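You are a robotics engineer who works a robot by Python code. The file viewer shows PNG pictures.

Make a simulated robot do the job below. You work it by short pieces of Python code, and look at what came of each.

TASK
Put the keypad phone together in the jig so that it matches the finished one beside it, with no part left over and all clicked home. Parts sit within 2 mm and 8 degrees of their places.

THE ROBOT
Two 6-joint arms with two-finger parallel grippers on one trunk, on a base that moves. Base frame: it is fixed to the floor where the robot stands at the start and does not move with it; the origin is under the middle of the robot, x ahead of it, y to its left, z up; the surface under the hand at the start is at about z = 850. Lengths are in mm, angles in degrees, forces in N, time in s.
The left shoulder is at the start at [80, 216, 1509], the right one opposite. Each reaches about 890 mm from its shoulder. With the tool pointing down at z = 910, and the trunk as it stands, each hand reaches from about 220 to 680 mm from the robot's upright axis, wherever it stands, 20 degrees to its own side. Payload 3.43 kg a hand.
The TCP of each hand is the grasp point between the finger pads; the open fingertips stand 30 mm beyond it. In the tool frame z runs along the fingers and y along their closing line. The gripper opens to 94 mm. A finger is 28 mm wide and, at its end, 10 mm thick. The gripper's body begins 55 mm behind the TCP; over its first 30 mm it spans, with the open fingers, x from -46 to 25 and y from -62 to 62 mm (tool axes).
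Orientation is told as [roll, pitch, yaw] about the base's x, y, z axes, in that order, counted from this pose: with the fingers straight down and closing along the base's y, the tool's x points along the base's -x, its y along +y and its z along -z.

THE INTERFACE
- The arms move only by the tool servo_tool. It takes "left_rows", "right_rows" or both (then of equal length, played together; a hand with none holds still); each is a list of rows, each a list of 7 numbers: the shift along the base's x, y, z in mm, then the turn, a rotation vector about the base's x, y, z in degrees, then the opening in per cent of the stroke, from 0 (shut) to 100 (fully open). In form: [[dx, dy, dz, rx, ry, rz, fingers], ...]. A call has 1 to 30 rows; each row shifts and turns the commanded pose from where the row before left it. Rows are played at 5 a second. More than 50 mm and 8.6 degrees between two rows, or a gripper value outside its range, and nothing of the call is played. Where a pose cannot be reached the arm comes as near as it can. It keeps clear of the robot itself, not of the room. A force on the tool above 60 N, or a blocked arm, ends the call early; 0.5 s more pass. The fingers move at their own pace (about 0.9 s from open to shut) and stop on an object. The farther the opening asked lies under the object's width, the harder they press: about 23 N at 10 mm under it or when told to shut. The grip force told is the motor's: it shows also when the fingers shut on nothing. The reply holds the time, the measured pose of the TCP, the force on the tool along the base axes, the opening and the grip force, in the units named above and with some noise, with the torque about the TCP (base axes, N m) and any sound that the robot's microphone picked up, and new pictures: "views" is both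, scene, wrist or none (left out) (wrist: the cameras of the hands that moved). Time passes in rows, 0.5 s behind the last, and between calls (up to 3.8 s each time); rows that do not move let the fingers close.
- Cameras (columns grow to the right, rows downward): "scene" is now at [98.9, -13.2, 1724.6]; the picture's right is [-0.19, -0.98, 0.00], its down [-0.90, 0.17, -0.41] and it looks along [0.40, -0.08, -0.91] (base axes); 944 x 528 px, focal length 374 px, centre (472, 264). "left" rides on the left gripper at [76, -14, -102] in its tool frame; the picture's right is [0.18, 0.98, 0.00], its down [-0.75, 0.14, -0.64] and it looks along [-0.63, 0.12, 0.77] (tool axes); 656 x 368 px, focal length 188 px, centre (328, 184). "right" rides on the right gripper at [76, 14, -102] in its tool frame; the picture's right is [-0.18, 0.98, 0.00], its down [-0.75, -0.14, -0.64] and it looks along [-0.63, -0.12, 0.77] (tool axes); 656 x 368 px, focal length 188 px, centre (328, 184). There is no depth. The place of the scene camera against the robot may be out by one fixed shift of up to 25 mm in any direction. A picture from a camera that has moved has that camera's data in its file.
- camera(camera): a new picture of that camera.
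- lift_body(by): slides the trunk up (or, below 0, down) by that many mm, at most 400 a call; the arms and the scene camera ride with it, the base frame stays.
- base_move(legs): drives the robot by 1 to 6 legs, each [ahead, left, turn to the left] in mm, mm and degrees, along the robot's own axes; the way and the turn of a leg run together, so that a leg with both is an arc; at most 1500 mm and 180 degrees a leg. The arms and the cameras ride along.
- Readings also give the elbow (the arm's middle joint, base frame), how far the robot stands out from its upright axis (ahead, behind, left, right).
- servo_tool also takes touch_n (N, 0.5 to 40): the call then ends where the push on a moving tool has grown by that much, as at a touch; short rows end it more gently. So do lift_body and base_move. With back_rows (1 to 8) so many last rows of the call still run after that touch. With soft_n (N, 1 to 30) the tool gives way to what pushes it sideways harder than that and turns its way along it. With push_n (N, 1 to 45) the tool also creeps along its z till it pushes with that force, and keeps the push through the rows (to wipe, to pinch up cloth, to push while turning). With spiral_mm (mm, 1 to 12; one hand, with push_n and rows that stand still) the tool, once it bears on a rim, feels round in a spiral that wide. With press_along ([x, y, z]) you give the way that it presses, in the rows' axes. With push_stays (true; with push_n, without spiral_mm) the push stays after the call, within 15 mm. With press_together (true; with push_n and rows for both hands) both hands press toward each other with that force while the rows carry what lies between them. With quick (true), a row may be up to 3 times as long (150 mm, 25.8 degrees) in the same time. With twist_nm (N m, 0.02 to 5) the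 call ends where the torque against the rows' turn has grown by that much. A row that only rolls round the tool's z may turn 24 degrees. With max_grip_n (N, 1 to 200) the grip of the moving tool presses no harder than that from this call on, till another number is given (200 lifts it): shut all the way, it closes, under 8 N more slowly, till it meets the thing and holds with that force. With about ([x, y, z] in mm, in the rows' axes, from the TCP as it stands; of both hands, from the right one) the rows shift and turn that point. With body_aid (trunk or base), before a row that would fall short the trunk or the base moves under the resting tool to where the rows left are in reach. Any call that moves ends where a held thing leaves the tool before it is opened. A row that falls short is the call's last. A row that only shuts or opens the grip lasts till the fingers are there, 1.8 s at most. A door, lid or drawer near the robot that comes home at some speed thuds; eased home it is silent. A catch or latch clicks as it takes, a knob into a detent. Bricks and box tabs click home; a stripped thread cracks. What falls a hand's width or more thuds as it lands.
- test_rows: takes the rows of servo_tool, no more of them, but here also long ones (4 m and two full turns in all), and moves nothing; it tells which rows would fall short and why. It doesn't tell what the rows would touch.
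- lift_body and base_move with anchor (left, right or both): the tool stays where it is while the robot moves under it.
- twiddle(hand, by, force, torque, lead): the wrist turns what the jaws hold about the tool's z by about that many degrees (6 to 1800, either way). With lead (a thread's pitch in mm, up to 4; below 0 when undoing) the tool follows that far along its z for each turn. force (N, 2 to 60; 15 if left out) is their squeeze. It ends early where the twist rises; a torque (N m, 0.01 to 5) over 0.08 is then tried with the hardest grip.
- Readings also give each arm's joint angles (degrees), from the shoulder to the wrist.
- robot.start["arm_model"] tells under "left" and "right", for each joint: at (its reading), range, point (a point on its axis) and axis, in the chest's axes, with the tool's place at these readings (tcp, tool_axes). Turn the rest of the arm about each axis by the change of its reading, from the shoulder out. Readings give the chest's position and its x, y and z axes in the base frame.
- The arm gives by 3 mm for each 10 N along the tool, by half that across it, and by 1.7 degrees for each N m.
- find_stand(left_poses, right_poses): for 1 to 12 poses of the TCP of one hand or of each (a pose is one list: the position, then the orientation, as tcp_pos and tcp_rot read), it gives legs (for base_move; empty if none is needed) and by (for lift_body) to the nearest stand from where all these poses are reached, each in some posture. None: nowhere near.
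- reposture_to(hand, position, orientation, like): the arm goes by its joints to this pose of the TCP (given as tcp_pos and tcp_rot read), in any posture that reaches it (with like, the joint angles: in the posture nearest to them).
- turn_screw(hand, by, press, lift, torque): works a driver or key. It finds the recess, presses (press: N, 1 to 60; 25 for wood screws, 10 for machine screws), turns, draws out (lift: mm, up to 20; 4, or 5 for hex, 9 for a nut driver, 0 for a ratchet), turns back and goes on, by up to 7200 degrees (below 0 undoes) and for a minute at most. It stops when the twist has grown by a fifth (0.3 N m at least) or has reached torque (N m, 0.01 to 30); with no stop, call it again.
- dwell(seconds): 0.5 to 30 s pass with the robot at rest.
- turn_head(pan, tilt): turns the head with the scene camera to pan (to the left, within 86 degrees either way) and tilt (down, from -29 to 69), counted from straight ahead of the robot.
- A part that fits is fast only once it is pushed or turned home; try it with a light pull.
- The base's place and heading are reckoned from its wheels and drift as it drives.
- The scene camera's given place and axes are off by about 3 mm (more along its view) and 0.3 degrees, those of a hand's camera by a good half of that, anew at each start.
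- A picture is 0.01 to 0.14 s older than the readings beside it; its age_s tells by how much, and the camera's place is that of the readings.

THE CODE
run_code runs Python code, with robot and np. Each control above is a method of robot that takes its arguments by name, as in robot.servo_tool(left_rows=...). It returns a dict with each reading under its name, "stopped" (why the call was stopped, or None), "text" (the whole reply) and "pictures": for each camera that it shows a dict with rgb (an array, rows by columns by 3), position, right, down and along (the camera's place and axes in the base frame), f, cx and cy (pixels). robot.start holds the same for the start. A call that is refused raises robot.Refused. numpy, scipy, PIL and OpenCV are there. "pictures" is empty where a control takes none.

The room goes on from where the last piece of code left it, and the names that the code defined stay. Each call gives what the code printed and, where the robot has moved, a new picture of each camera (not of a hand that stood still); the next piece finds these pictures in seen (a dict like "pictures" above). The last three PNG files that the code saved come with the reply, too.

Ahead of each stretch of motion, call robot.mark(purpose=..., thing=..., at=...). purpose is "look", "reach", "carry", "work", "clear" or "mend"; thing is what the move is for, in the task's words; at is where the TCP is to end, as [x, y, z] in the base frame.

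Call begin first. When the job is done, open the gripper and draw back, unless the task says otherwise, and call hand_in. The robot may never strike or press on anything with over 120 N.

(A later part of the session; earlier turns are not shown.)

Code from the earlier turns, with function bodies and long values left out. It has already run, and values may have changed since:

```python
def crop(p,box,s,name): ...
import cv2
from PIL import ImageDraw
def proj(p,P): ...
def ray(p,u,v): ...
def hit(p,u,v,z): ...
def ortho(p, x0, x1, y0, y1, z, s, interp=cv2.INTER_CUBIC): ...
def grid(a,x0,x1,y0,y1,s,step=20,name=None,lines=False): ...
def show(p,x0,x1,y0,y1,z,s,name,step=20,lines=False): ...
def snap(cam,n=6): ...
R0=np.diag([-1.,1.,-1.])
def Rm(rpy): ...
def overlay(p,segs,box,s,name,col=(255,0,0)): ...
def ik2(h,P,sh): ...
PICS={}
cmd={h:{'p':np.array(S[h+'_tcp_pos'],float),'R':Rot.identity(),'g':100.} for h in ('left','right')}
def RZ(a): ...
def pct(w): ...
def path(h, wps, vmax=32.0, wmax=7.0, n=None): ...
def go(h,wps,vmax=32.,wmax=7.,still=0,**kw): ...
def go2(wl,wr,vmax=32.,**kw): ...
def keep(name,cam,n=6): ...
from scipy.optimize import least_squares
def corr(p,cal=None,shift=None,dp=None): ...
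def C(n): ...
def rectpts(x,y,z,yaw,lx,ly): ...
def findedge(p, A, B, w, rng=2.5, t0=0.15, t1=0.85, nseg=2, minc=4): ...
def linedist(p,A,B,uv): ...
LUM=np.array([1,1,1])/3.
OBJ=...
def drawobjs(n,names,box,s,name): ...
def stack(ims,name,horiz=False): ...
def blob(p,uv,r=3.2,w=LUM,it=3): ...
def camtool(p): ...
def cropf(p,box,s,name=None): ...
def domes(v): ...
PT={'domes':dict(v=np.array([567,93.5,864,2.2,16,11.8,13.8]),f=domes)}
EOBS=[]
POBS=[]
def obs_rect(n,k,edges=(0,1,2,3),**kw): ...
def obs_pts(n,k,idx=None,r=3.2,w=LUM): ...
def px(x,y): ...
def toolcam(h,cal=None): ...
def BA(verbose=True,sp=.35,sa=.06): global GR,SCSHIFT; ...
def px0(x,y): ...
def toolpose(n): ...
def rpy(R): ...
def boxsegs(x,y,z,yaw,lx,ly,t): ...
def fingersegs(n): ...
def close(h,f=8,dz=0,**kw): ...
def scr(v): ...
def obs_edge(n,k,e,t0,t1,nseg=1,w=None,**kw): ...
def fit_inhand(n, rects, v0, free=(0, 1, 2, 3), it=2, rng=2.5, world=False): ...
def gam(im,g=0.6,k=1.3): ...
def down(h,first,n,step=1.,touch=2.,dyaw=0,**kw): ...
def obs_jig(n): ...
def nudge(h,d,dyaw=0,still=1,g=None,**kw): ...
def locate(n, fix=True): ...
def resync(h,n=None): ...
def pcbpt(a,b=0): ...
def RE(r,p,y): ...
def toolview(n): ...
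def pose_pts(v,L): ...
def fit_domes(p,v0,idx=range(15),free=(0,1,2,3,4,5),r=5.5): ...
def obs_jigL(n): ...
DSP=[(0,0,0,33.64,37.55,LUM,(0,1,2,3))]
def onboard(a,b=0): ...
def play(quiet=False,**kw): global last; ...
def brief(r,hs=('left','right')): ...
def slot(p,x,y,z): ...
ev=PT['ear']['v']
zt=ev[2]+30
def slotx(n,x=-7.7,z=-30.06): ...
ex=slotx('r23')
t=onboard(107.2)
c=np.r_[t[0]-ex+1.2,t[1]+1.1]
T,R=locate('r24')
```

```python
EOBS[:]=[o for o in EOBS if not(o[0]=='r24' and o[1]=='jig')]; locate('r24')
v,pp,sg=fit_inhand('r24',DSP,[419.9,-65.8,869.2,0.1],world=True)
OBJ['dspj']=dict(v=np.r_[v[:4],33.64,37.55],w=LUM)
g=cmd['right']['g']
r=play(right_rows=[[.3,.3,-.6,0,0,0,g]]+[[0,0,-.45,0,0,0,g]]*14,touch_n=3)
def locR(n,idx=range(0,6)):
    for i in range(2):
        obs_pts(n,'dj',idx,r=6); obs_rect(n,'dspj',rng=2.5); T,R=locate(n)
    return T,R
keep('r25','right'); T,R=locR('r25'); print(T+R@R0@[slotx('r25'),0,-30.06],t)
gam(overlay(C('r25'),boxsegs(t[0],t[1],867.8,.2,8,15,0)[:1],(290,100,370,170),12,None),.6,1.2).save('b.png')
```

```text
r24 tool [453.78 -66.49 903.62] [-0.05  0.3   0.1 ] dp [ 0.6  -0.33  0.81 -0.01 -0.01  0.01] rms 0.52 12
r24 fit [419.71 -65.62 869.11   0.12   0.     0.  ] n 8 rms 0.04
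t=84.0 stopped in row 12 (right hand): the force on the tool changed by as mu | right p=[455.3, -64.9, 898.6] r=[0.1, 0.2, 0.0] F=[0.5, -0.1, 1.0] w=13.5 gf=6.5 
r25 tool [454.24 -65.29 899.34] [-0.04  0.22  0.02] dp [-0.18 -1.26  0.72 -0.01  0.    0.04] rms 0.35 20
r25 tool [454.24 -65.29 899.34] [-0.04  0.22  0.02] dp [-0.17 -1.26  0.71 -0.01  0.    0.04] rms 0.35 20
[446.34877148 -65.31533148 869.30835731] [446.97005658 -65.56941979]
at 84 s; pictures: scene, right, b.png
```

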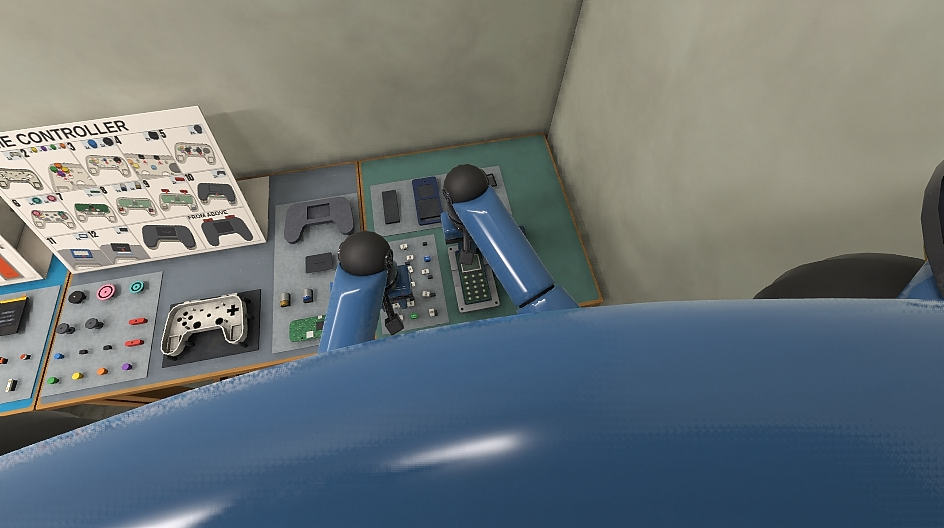

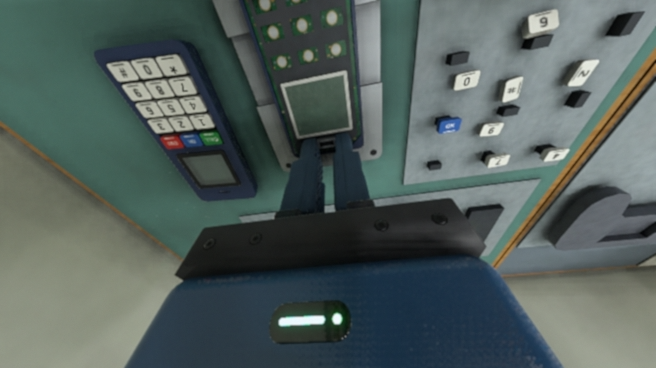

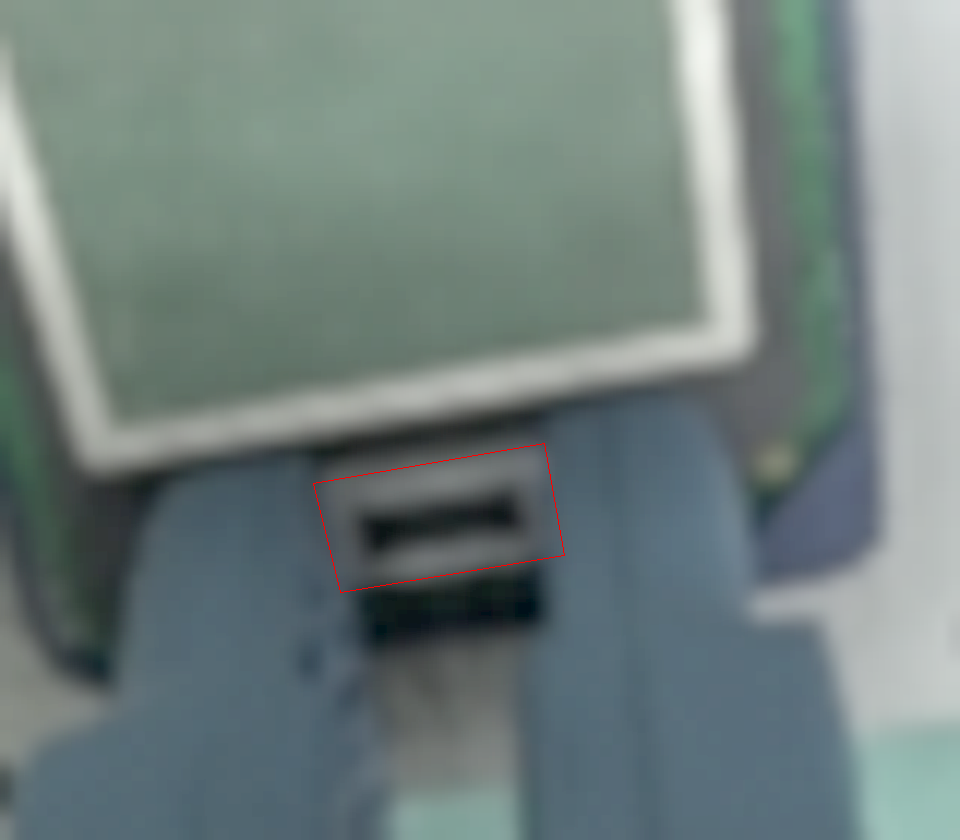

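```python
robot.mark(purpose='work',thing='earpiece',at=[454.3,-65.4,899.3])
r=play(right_rows=[[0,0,-.9,0,0,0,g]]*5,touch_n=7)
if 'snap' not in r['text']:
    r=play(right_rows=[[0,0,0,0,0,0,pct(19)],[0,0,3.5,0,0,0,pct(19)]])
    keep('r26','right'); T,R=locR('r26'); print(slot(C('r26'),446.5,-65.5,869.3))
    gam(overlay(C('r26'),boxsegs(t[0],t[1],867.8,.2,8,15,0)[:1],(290,100,370,170),12,None),.6,1.2).save('b.png')
```

```text
t=85.5 stopped in row 5 (right hand): the force on the tool changed by as muc | right p=[455.4, -65.4, 898.6] r=[0.1, 0.2, 0.0] F=[-0.2, -1.8, 1.9] w=13.5 gf=5.5 
t=86.9  | right p=[454.2, -63.8, 902.3] r=[0.1, 0.2, 0.0] F=[0.7, 0.2, -0.3] w=18.3 gf=0.0 
r26 tool [454.35 -65.08 902.17] [-0.07  0.38  0.09] dp [-0.3  -0.47 -0.16 -0.    0.    0.05] rms 0.53 20
r26 tool [454.35 -65.08 902.16] [-0.07  0.38  0.09] dp [-0.3  -0.47 -0.16 -0.    0.    0.05] rms 0.52 20
[446.35079385 -65.85513574 869.3       ]
at 87 s; pictures: scene, right, b.png
```

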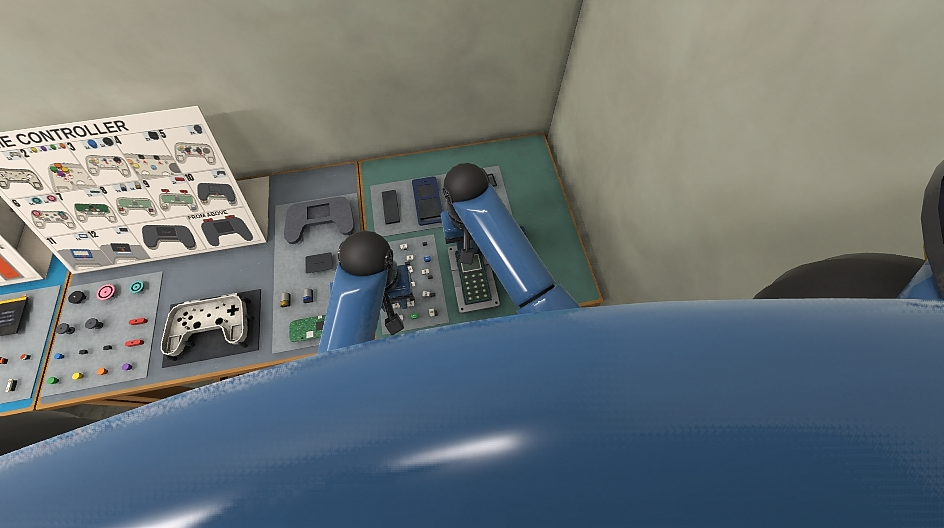

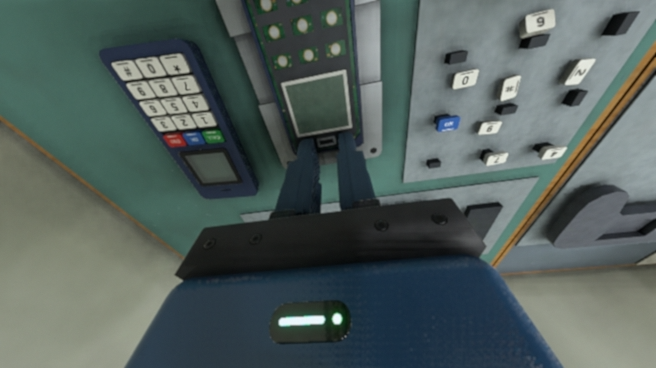

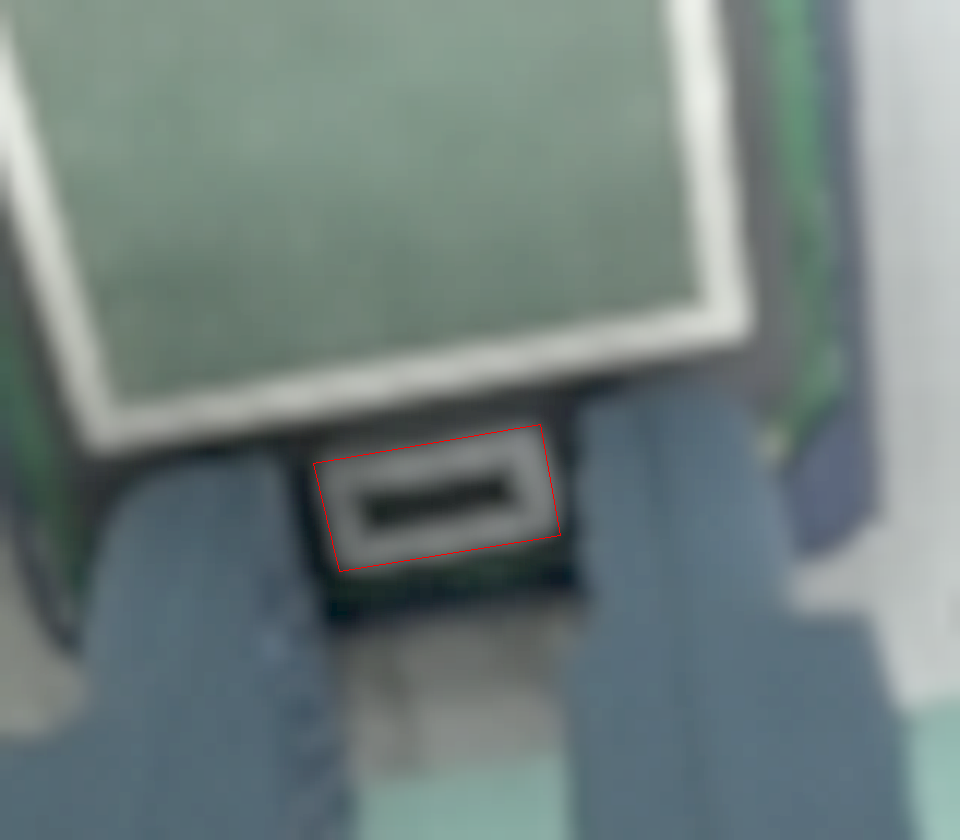

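```python
r=play(right_rows=[[0,0,1,0,0,0,pct(18)],[0,0,0,0,0,0,0]]+[[0,0,-1.1,0,0,0,0]]*8,touch_n=12)
keep('r27','right'); T,R=locR('r27')
```

```text
t=90.3 stopped in row 10 (right hand): the force on the tool changed by as mu | right p=[455.1, -65.2, 901.2] r=[0.0, 0.3, 0.1] F=[-0.9, -0.1, 1.2] w=0.0 gf=18.7 HEARD: SNAP
r27 tool [454.19 -65.43 901.04] [-0.16  0.28  0.12] dp [-1.23 -1.05 -1.01 -0.01  0.01  0.04] rms 0.52 18
r27 tool [454.19 -65.43 901.01] [-0.17  0.28  0.12] dp [-1.23 -1.05 -1.03 -0.01  0.01  0.05] rms 0.5 20
at 91 s; pictures: scene, right
```

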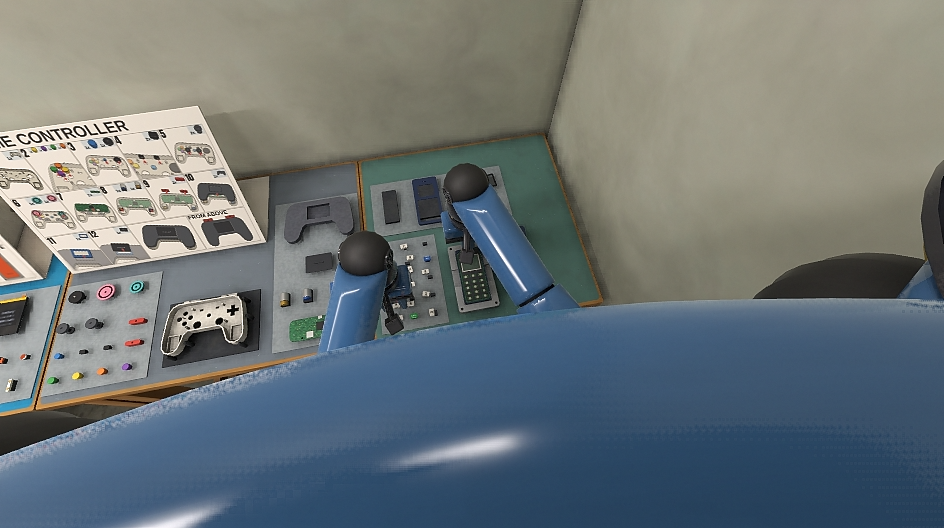

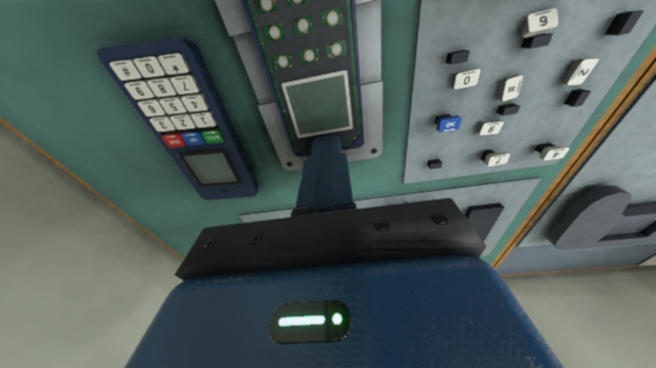

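```python
robot.mark(purpose='clear',thing='earpiece',at=[590,-235,935])
r=go('right',[(cmd['right']['p']*[1,1,0]+[0,0,920],None,None),([590,-235,935],RE(.2,-.1,3),54)],vmax=32)
keep('sc5','scene')
cropf(PICS['l13'],(400,60,620,230),8,'a.png')
cropf(PICS['r25'],(420,0,650,180),8,'b.png')
cropf(PICS['l14'],(0,70,130,220),9,'c.png')
```

```text
t=93.0  | right p=[587.6, -237.8, 933.0] r=[0.3, 0.2, 2.8] F=[-0.3, 0.4, 0.1] w=54.4 gf=0.1
at 93 s; pictures: scene, right, a.png, b.png, c.png
```

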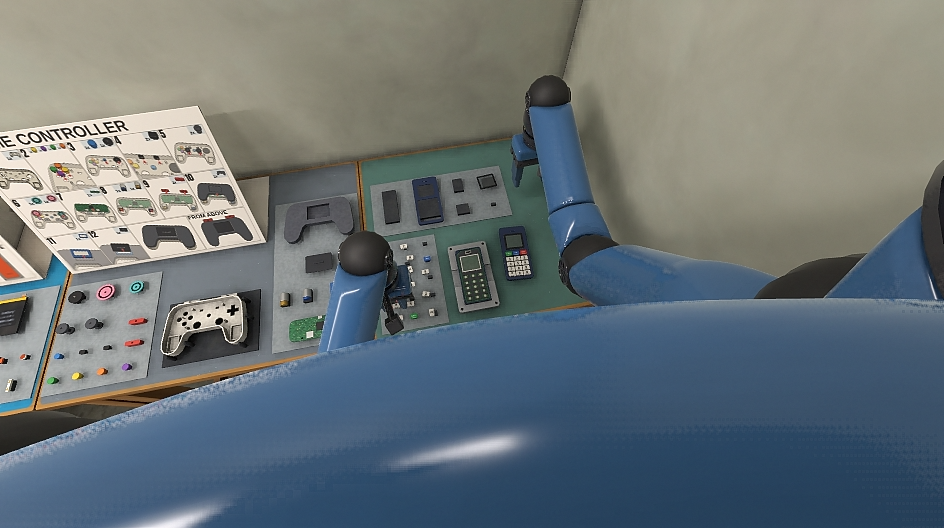

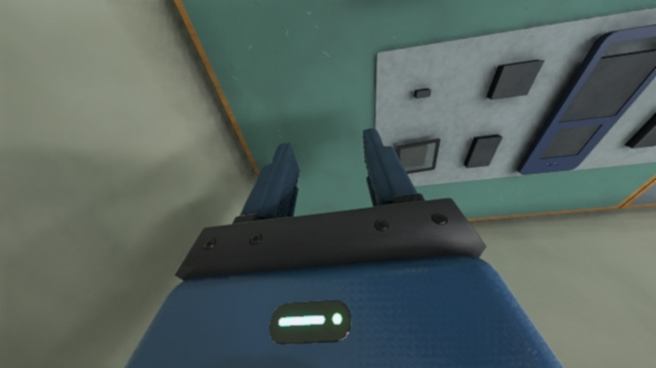

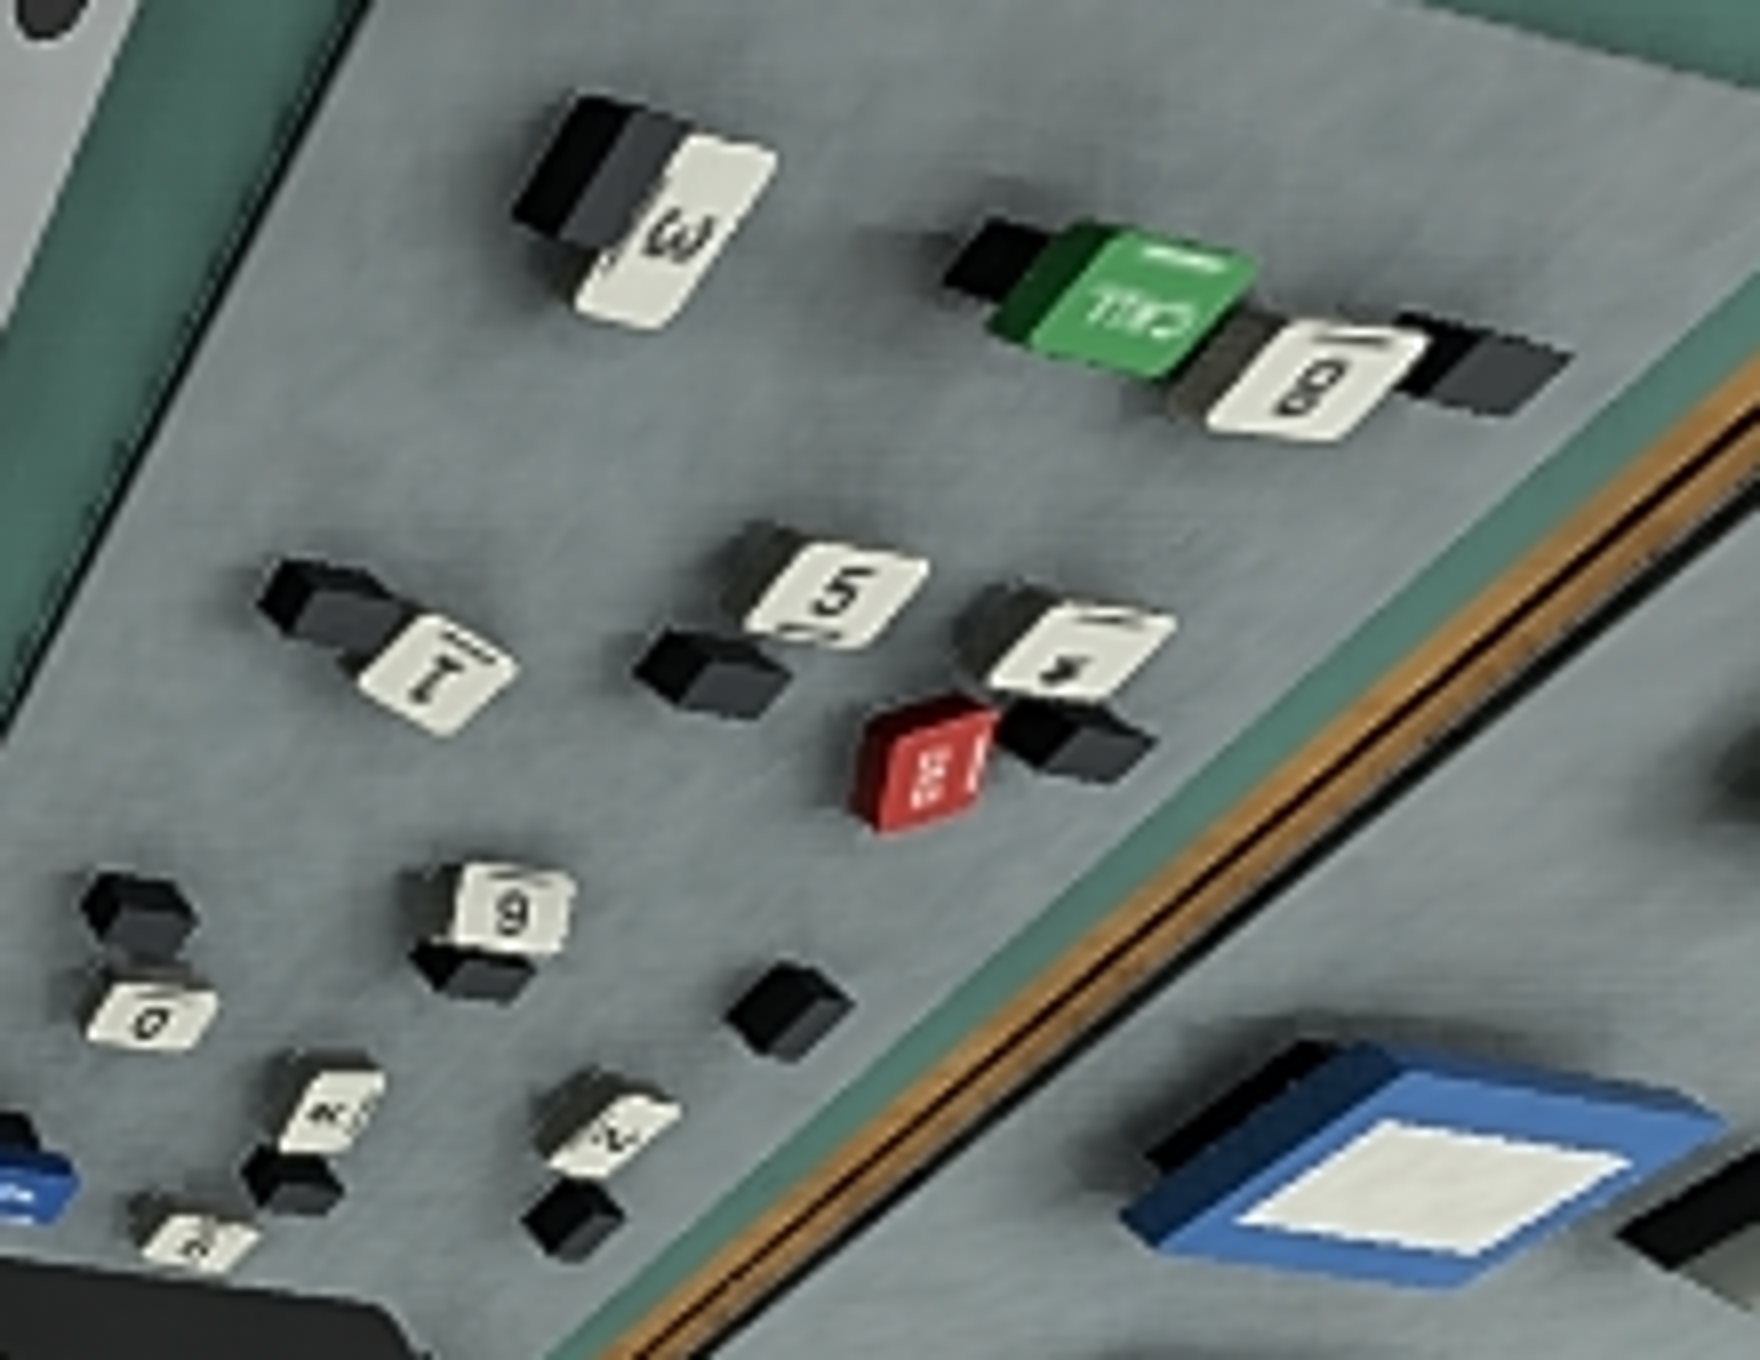

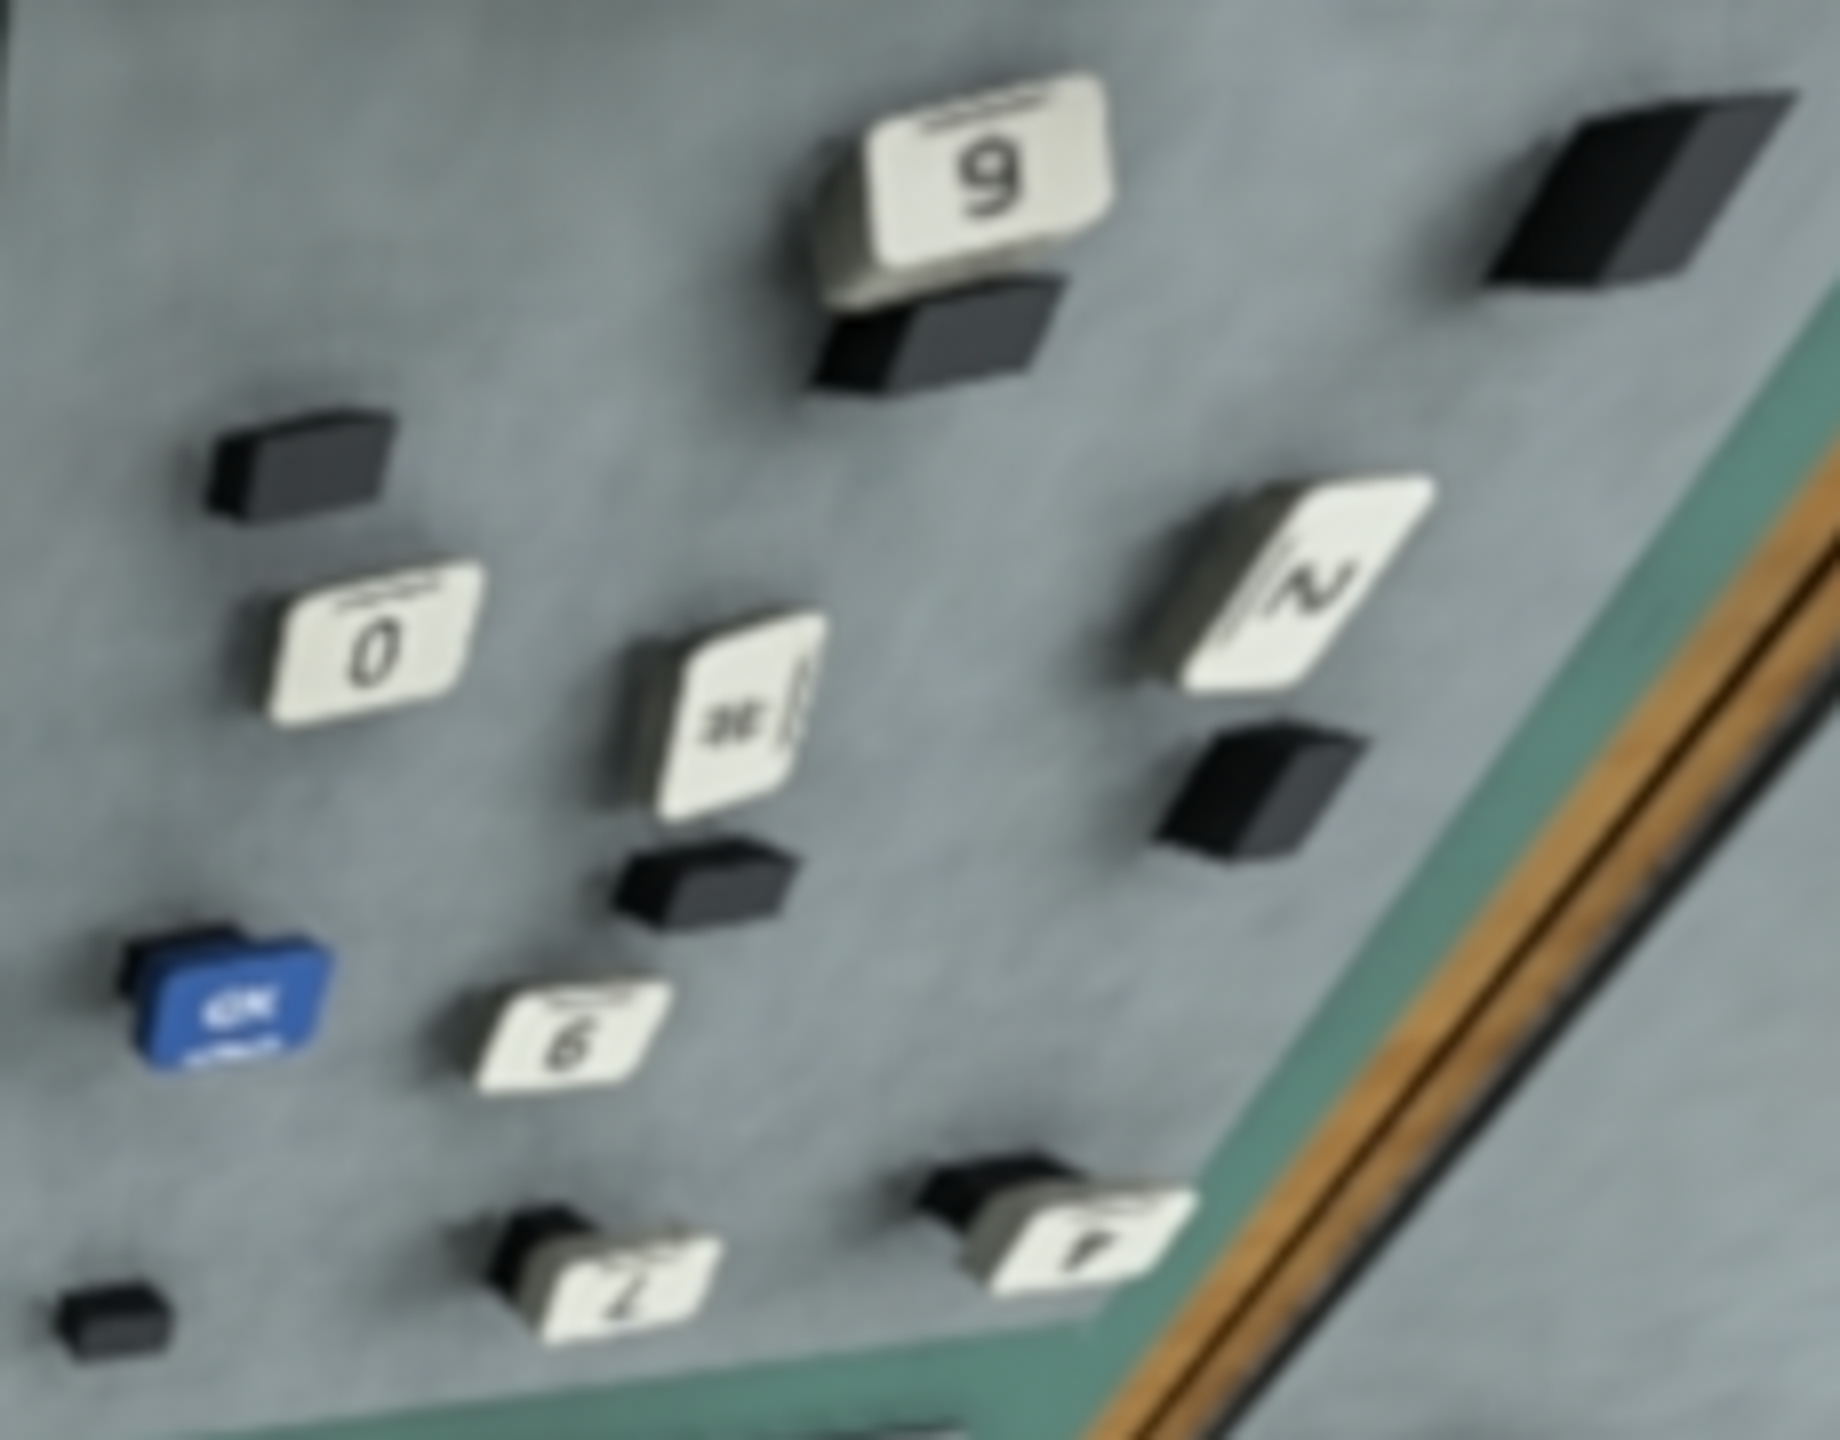

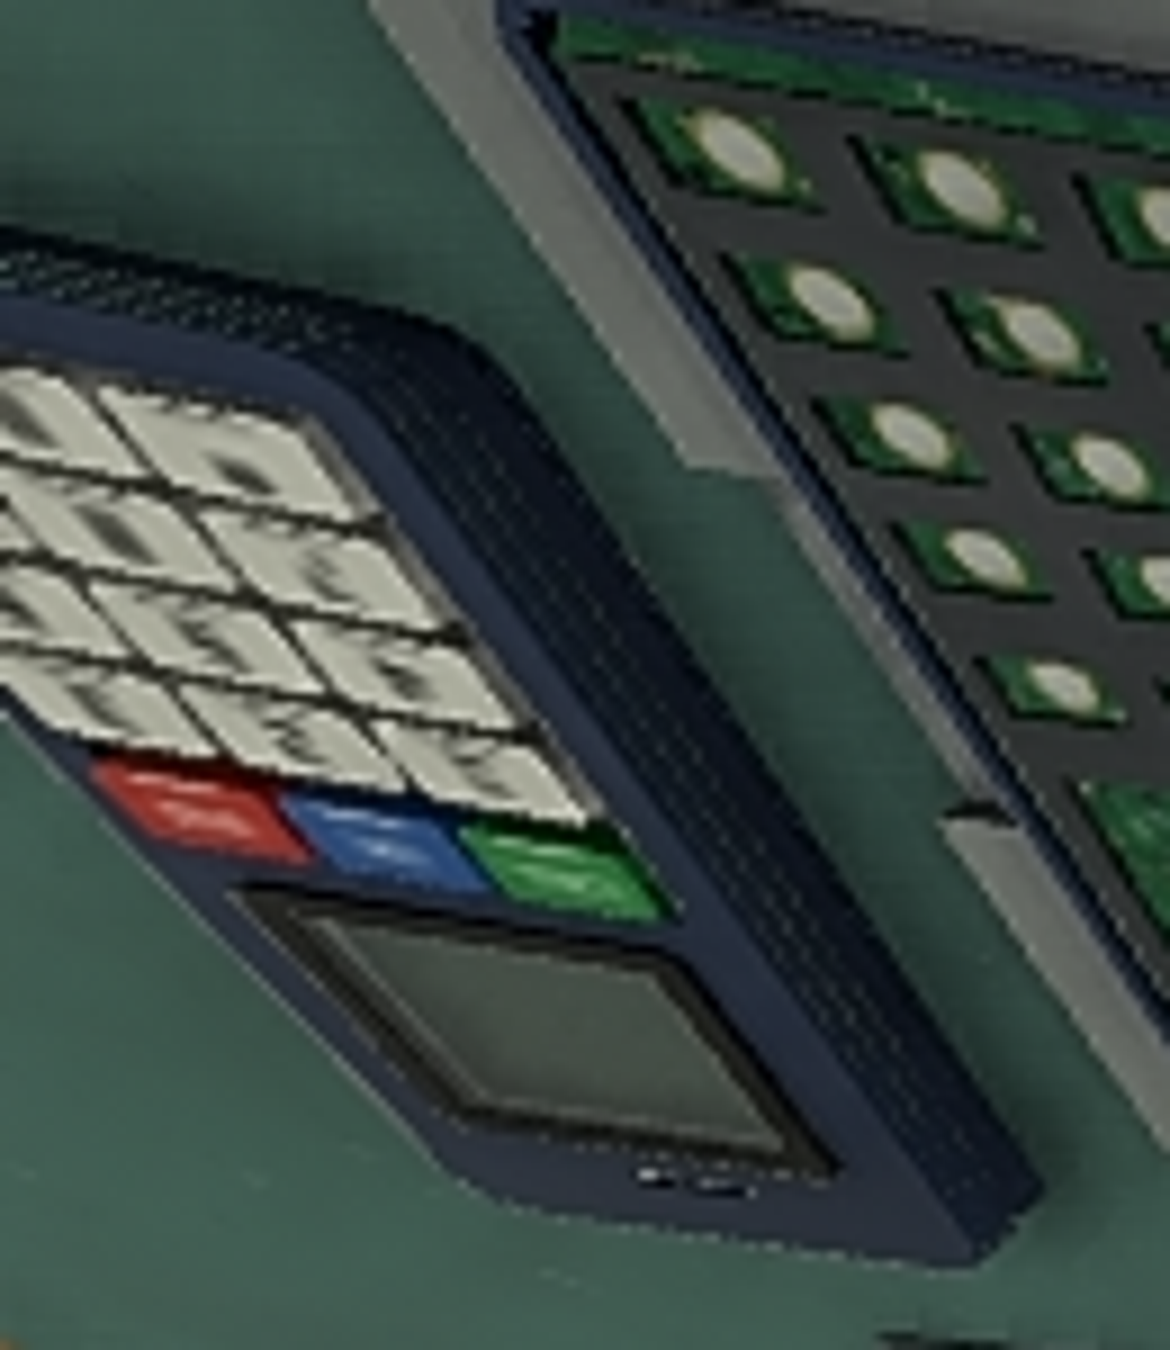

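```python
KEY={'*':[357,110,857.8,0],'8':[328.3,106.7,857.8,5],'CALL':[324.5,75,865.8,0],'3':[328,37,857.8,90],'1':[372,43.5,857.8,-18],'END':[372.5,107,857.8,-58],'2':[433,112,857.8,84],
     '0':[423.5,37.5,857.8,0],'5':[356.3,78,857.8,180],'6':[399.5,72,859,0,0,-30],'#':[434.5,68,857.8,-78],'9':[463,66,857.8,-6],'OK':[450,28,865.8,180],'7':[491,73,865.8,0],'4':[492,120,865.8,0]}
KEY={k:np.r_[v,np.zeros(6-len(v))].astype(float) for k,v in KEY.items()}
KW={k:-LUM for k in KEY}; KW['CALL']=np.array([.6,-1,.4]); KW['END']=np.array([-1,.5,.4]); KW['OK']=np.array([.7,.2,-1])
KL,KWD=11.,15.5
def kpts(v,lx=None,ly=None,dz=0): return pose_pts(v,rectpts(0,0,dz,0,lx or KL,ly or KWD))
def fingermask(n):
    # picture points hidden by the own gripper
    p=PICS[n]; t=toolcam(p['cam']); w=p['read'][p['cam']+'_gripper_width']/2; m=np.zeros(p['rgb'].shape[:2],np.uint8)
    for s in (1,-1):
        P=[[x,s*(w+y),z] for x in (-14.5,14.5) for y,z in ((0,30),(10,30),(-1,0),(19,0),(22,-55),(-1,-55))]
        cv2.fillConvexPoly(m,cv2.convexHull(np.round(proj(t,np.array(P))).astype(np.int32)),1)
    P=[[x,y,z] for x in (-20,25) for y in (-55,55) for z in (-56,-75)]
    cv2.fillConvexPoly(m,cv2.convexHull(np.round(proj(t,np.array(P))).astype(np.int32)),1)
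    return m
def key_edges(p,v,w,rng,mask=None,edges=range(4),nseg=2):
    q=kpts(v); ob=[]
    for e in edges:
        for uv in findedge(p,q[e],q[(e+1)%4],w,rng=rng,t0=.12,t1=.88,nseg=nseg,minc=3):
            if mask is None or not mask[int(uv[1]),int(uv[0])]: ob.append((p,e,uv))
    return ob
def fit_key(k,views,free=(0,1,2,3),rngs=(2.5,1.5,1.2),v0=None,size=False,show_=True):
    v=(KEY[k] if v0 is None else v0).copy(); free=list(free); cams=[(C(n),fingermask(n)) for n in views]; sz=np.array([KL,KWD])
    for rng in rngs:
        ob=[o for p,m in cams for o in key_edges(p,v,KW[k],rng,m)]
        def res(x):
            u=v.copy(); u[free]=x[:len(free)]; s=x[len(free):] if size else sz; q=kpts(u,*s)
            return np.r_[[linedist(p,q[e],q[(e+1)%4],uv) for p,e,uv in ob],(u-v)[free]*.01]
        s=least_squares(res,np.r_[v[free],sz] if size else v[free],loss='soft_l1',f_scale=.2); v[free]=s.x[:len(free)]
    if show_: print(k,v.round(2),s.x[len(free):].round(2),'n',len(ob),'med',np.median(np.abs(s.fun)).round(2))
    return v
for n in ('r16','r17','r25'): pass
VW={'*':['r4','r5','l5','l6','l13','l14'],'8':['l5','l6','l13','l14'],'CALL':['l5','l6','l13','l14'],'3':['r4','r5','l5','l13','l14'],'1':['r4','r5','r16','l6','l13','l14'],'END':['r4','r16','l5','l13','l14'],
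    '2':['r4','r16','r25','l5','l13','l14'],'0':['r4','r16','r25','l13','l14'],'5':['r4','r5','l5','l6','l13'],'6':['r4','r16','r25','l5','l13'],'#':['r4','r16','r25','l13'],'9':['r4','r16','r25','l13'],'OK':['r4','r16','r25'],'7':['r4','r16','r25'],'4':['r4','r16','r25']}
for k in KEY: KEY[k]=fit_key(k,VW[k],free=range(6) if k=='6' else range(4),size=True)
def drawkeys(n,box,s,ks=None,h=5):
    segs=[]
    for k in (ks or KEY):
        a=kpts(KEY[k]); segs.append(np.vstack([a,a[:1]]))
        if h: b=kpts(KEY[k],dz=-h); segs+=[np.array([a[i],b[i]]) for i in range(4)]
    return overlay(C(n),segs,box,s,None)
drawkeys('l13',(400,60,620,230),8).save('a.png'); drawkeys('r25',(420,0,650,180),7).save('b.png')
```

```text
* [357.04 108.58 857.39   1.75   0.     0.  ] [10.49 15.18] n 45 med 0.17
8 [328.72 105.27 857.77   4.9    0.     0.  ] [10.05 15.  ] n 32 med 0.07
CALL [325.13  73.87 865.66  -0.21   0.     0.  ] [10.12 15.06] n 32 med 0.09
3 [328.25  35.94 857.16  89.47   0.     0.  ] [10.2  14.95] n 38 med 0.08
1 [371.72  42.21 857.33 -16.54   0.     0.  ] [10.28 15.16] n 48 med 0.15
END [372.87 105.79 857.29 -55.36   0.     0.  ] [10.32 15.25] n 38 med 0.24
2 [432.93 110.57 857.33  83.07   0.     0.  ] [10.74 15.27] n 46 med 0.29
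0 [423.43  36.3  857.35   0.27   0.     0.  ] [10.48 15.29] n 37 med 0.16
5 [355.92  76.97 858.13 180.91   0.     0.  ] [10.18 15.  ] n 40 med 0.25
6 [398.68  69.89 858.63   1.21  -1.12 -36.01] [10.5  15.22] n 35 med 0.12
# [434.54  67.79 858.85 -80.2    0.     0.  ] [10.27 15.55] n 29 med 0.17
9 [463.28  64.19 858.7   -6.51   0.     0.  ] [10.61 15.29] n 32 med 0.17
OK [451.44  27.95 863.93 176.09   0.     0.  ] [10.68 15.28] n 24 med 0.16
7 [491.08  74.76 865.44   3.08   0.     0.  ] [10.94 15.19] n 24 med 0.12
4 [493.29 119.52 865.25  -2.95   0.     0.  ] [11.07 15.85] n 24 med 0.15
at 93 s; pictures: a.png, b.png
```

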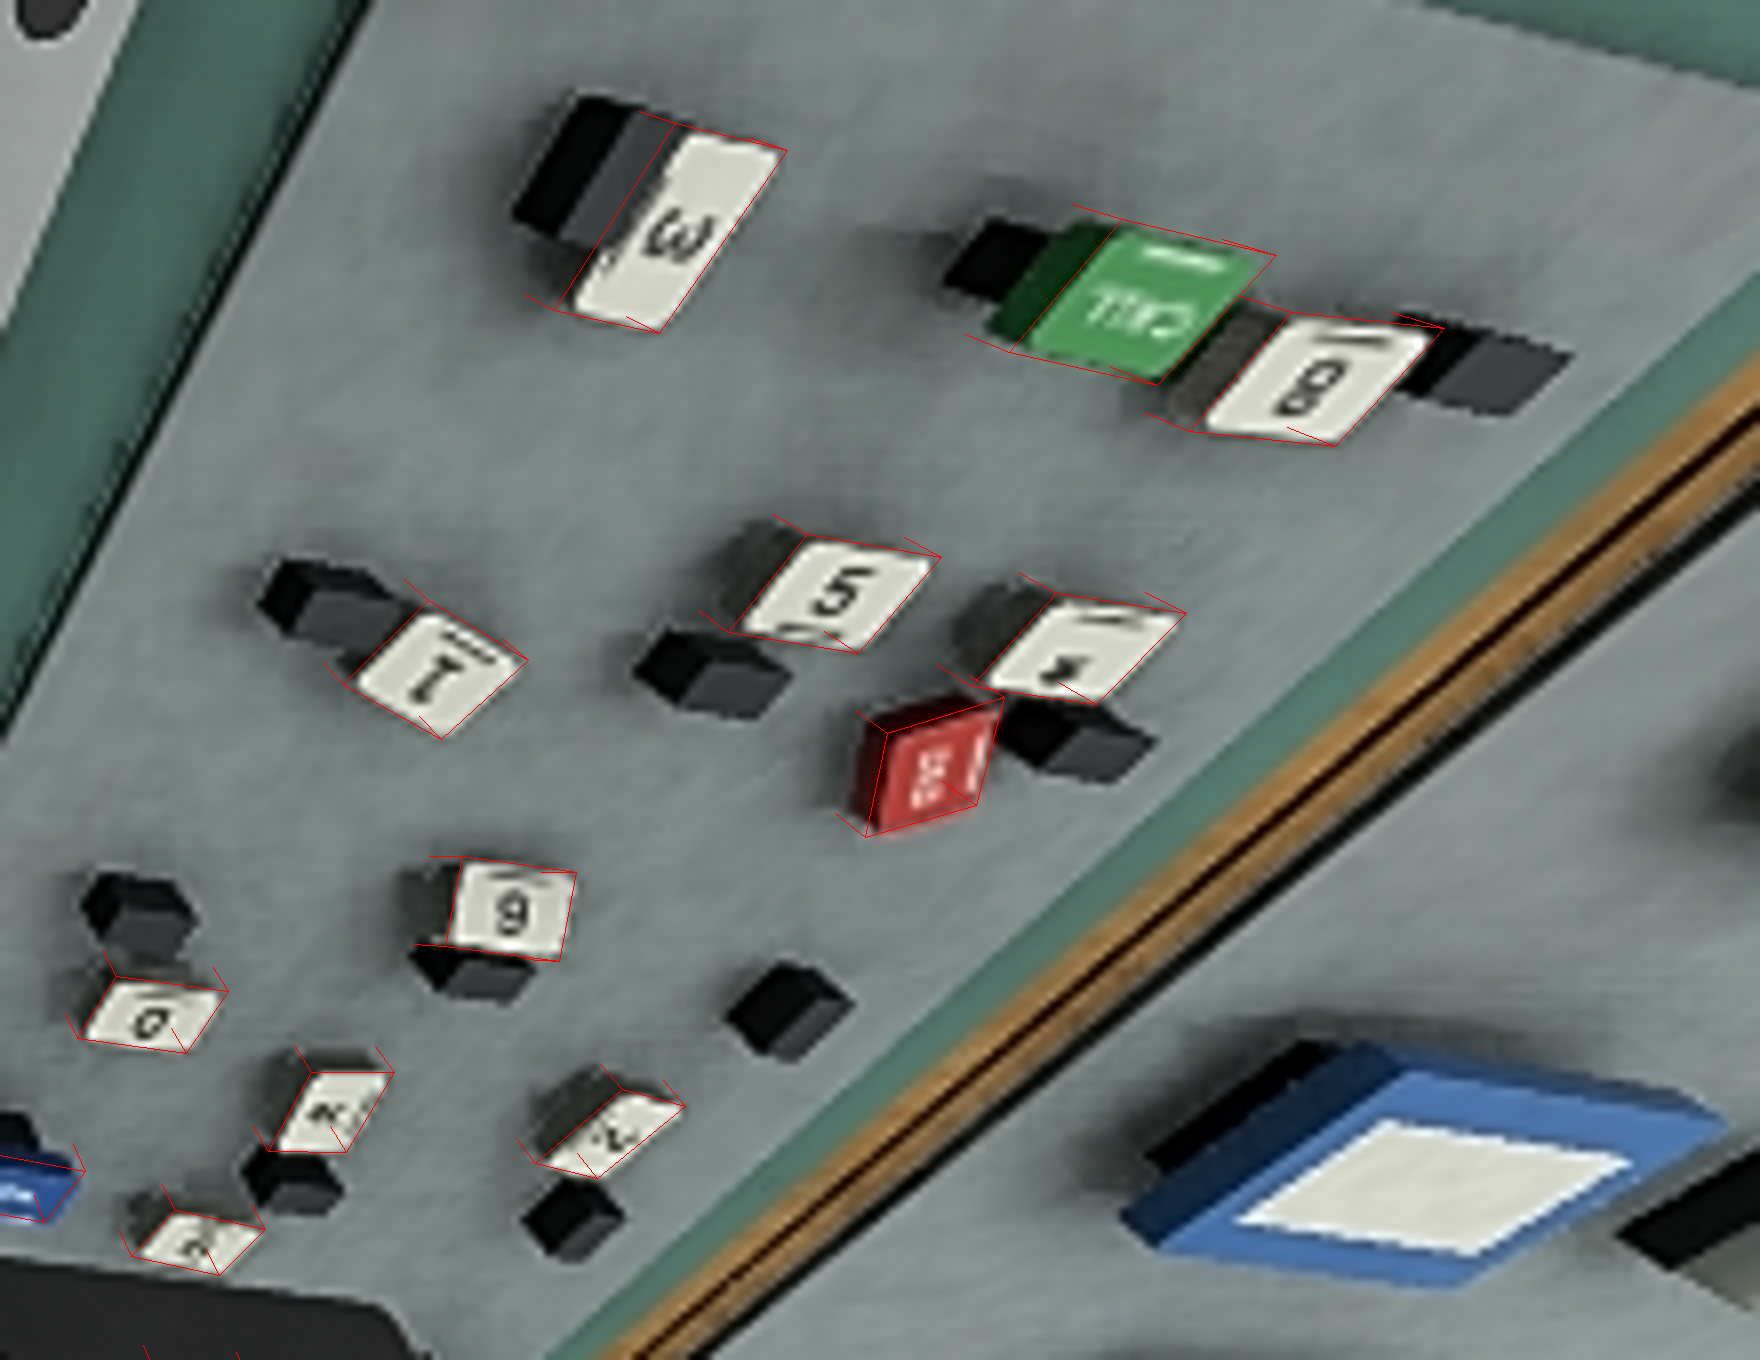

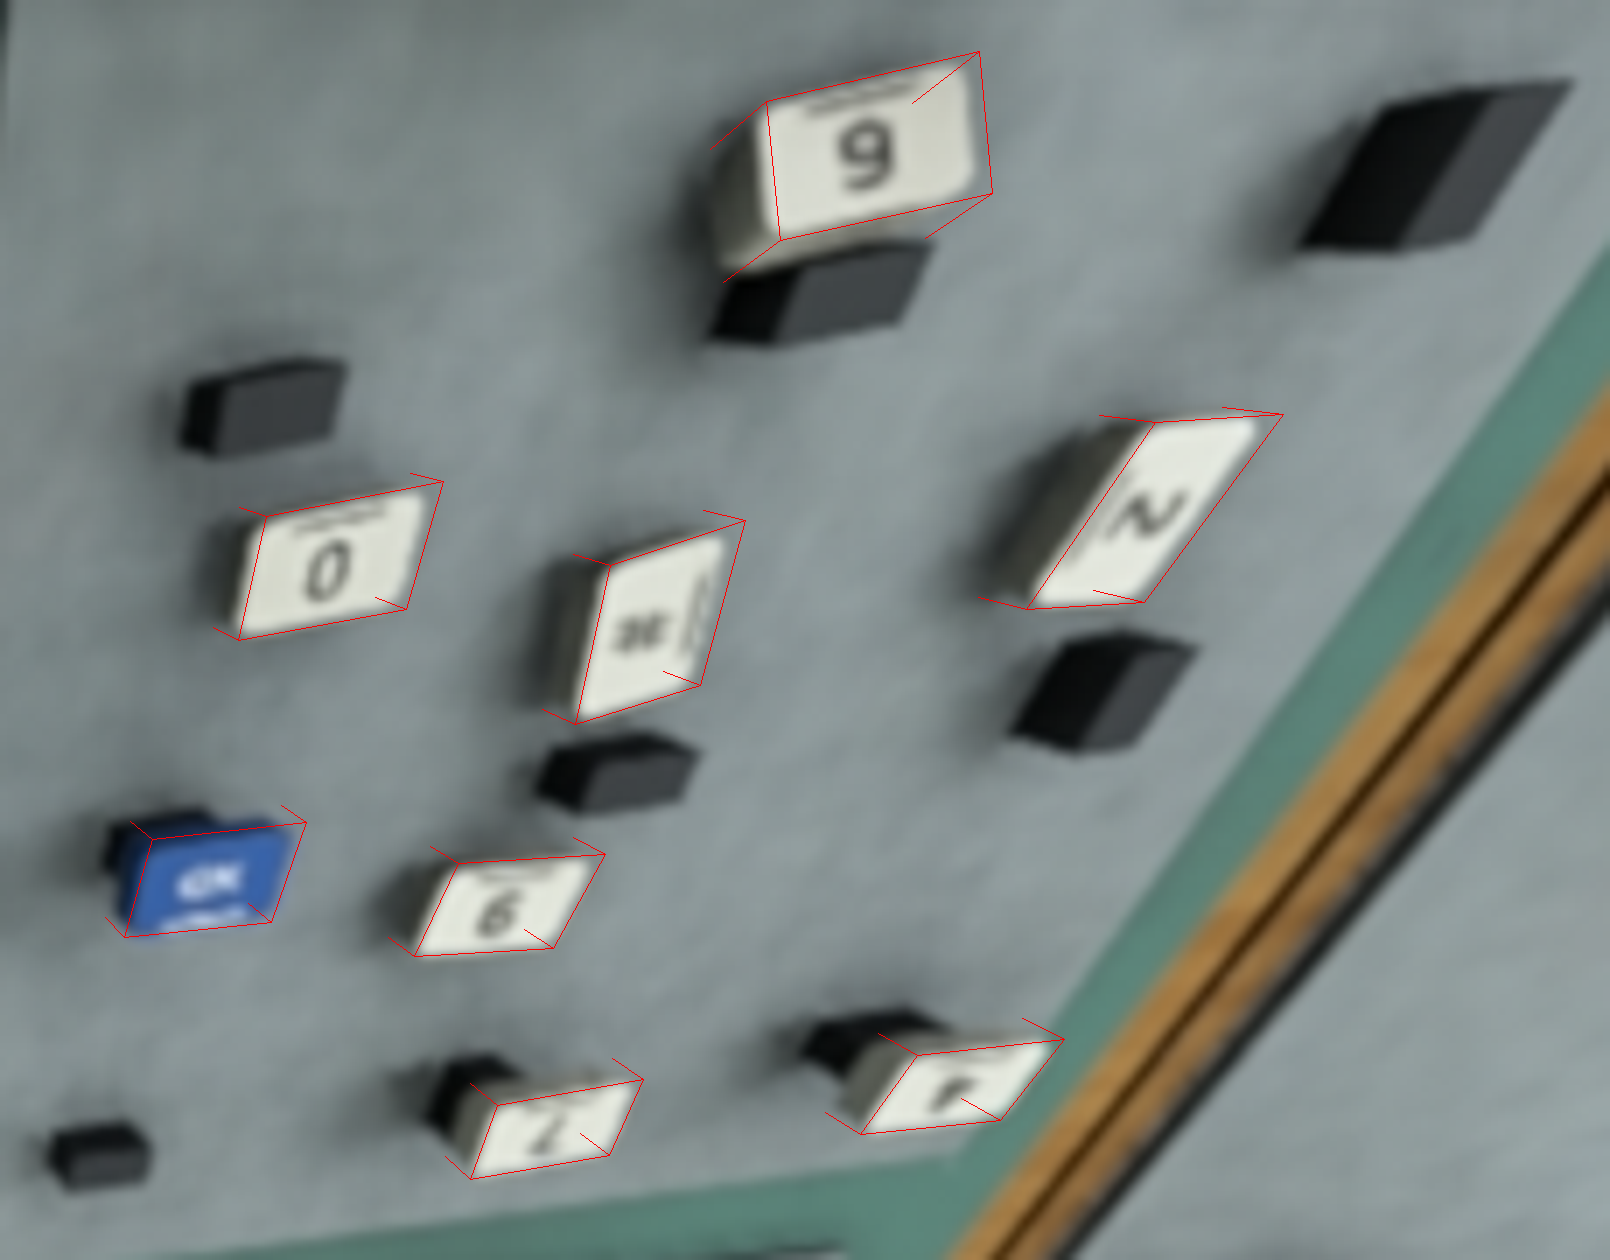

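```python
KL,KWD=10.15,15.05
for k in KEY:
    if k!='6':
        v=KEY[k].copy(); v[2]=865.5 if v[2]>862 else 857.4; KEY[k]=fit_key(k,[n for n in VW[k] if n!='r25'],free=(0,1,3),v0=v,rngs=(2,1.3),show_=False)
RIS=[]
ORI={(0,0):0,(0,1):0,(0,2):90,(1,0):0,(1,1):0,(1,2):0,(2,0):90,(2,1):0,(2,2):0,(3,0):90,(3,1):0,(3,2):0,(4,0):0,(4,1):90,(4,2):0}
for (i,j),a in ORI.items(): RIS.append(np.array([324.7+41.8*i,120.3-45.8*j,858.9,a,6.3,10.6]))
def ortho_over(n,x0,x1,y0,y1,z,s,polys,step=10):
    p=C(n); im=show(p,x0,x1,y0,y1,z,s,None,step); d=ImageDraw.Draw(im)
    for q,col in polys:
        uv=proj(p,q); h=np.array([hit(p,a,b,z) for a,b in uv]); pts=[((y1-b)*s,(x1-a)*s) for a,b,_ in h]; d.line(pts+pts[:1],fill=col)
    return im
pl=[(rectpts(*r_),(0,255,255)) for r_ in RIS]+[(kpts(KEY[k]),(255,0,0)) for k in KEY]
stack([ortho_over(n,310,510,15,135,858,6,pl) for n in ('r4','l14','r16')],'a.png',True)
for k in KEY: print(k,KEY[k].round(1))
```

```text
* [357.1 108.5 857.4   2.4   0.    0. ]
8 [328.8 105.5 857.4   5.    0.    0. ]
CALL [325.2  73.9 865.5  -0.2   0.    0. ]
3 [328.2  35.9 857.4  89.6   0.    0. ]
1 [371.7  42.2 857.4 -16.2   0.    0. ]
END [372.9 105.7 857.4 -55.5   0.    0. ]
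2 [433.  110.7 857.4  82.3   0.    0. ]
0 [423.5  36.3 857.4   1.    0.    0. ]
5 [356.1  77.6 857.4 181.1   0.    0. ]
6 [398.7  69.9 858.6   1.2  -1.1 -36. ]
# [435.6  68.9 857.4 -77.8   0.    0. ]
9 [464.4  65.4 857.4  -6.9   0.    0. ]
OK [450.3  27.4 865.5 178.2   0.    0. ]
7 [491.1  75.  865.5   3.9   0.    0. ]
4 [493.  119.6 865.5  -7.    0.    0. ]
at 93 s; pictures: none, as the robot has not moved
```

```python
stack([ortho_over(n,310,510,15,135,858,5.5,pl) for n in ('r4','l14','r16')],'a.png',True)
```

```text
at 93 s; pictures: a.png
```

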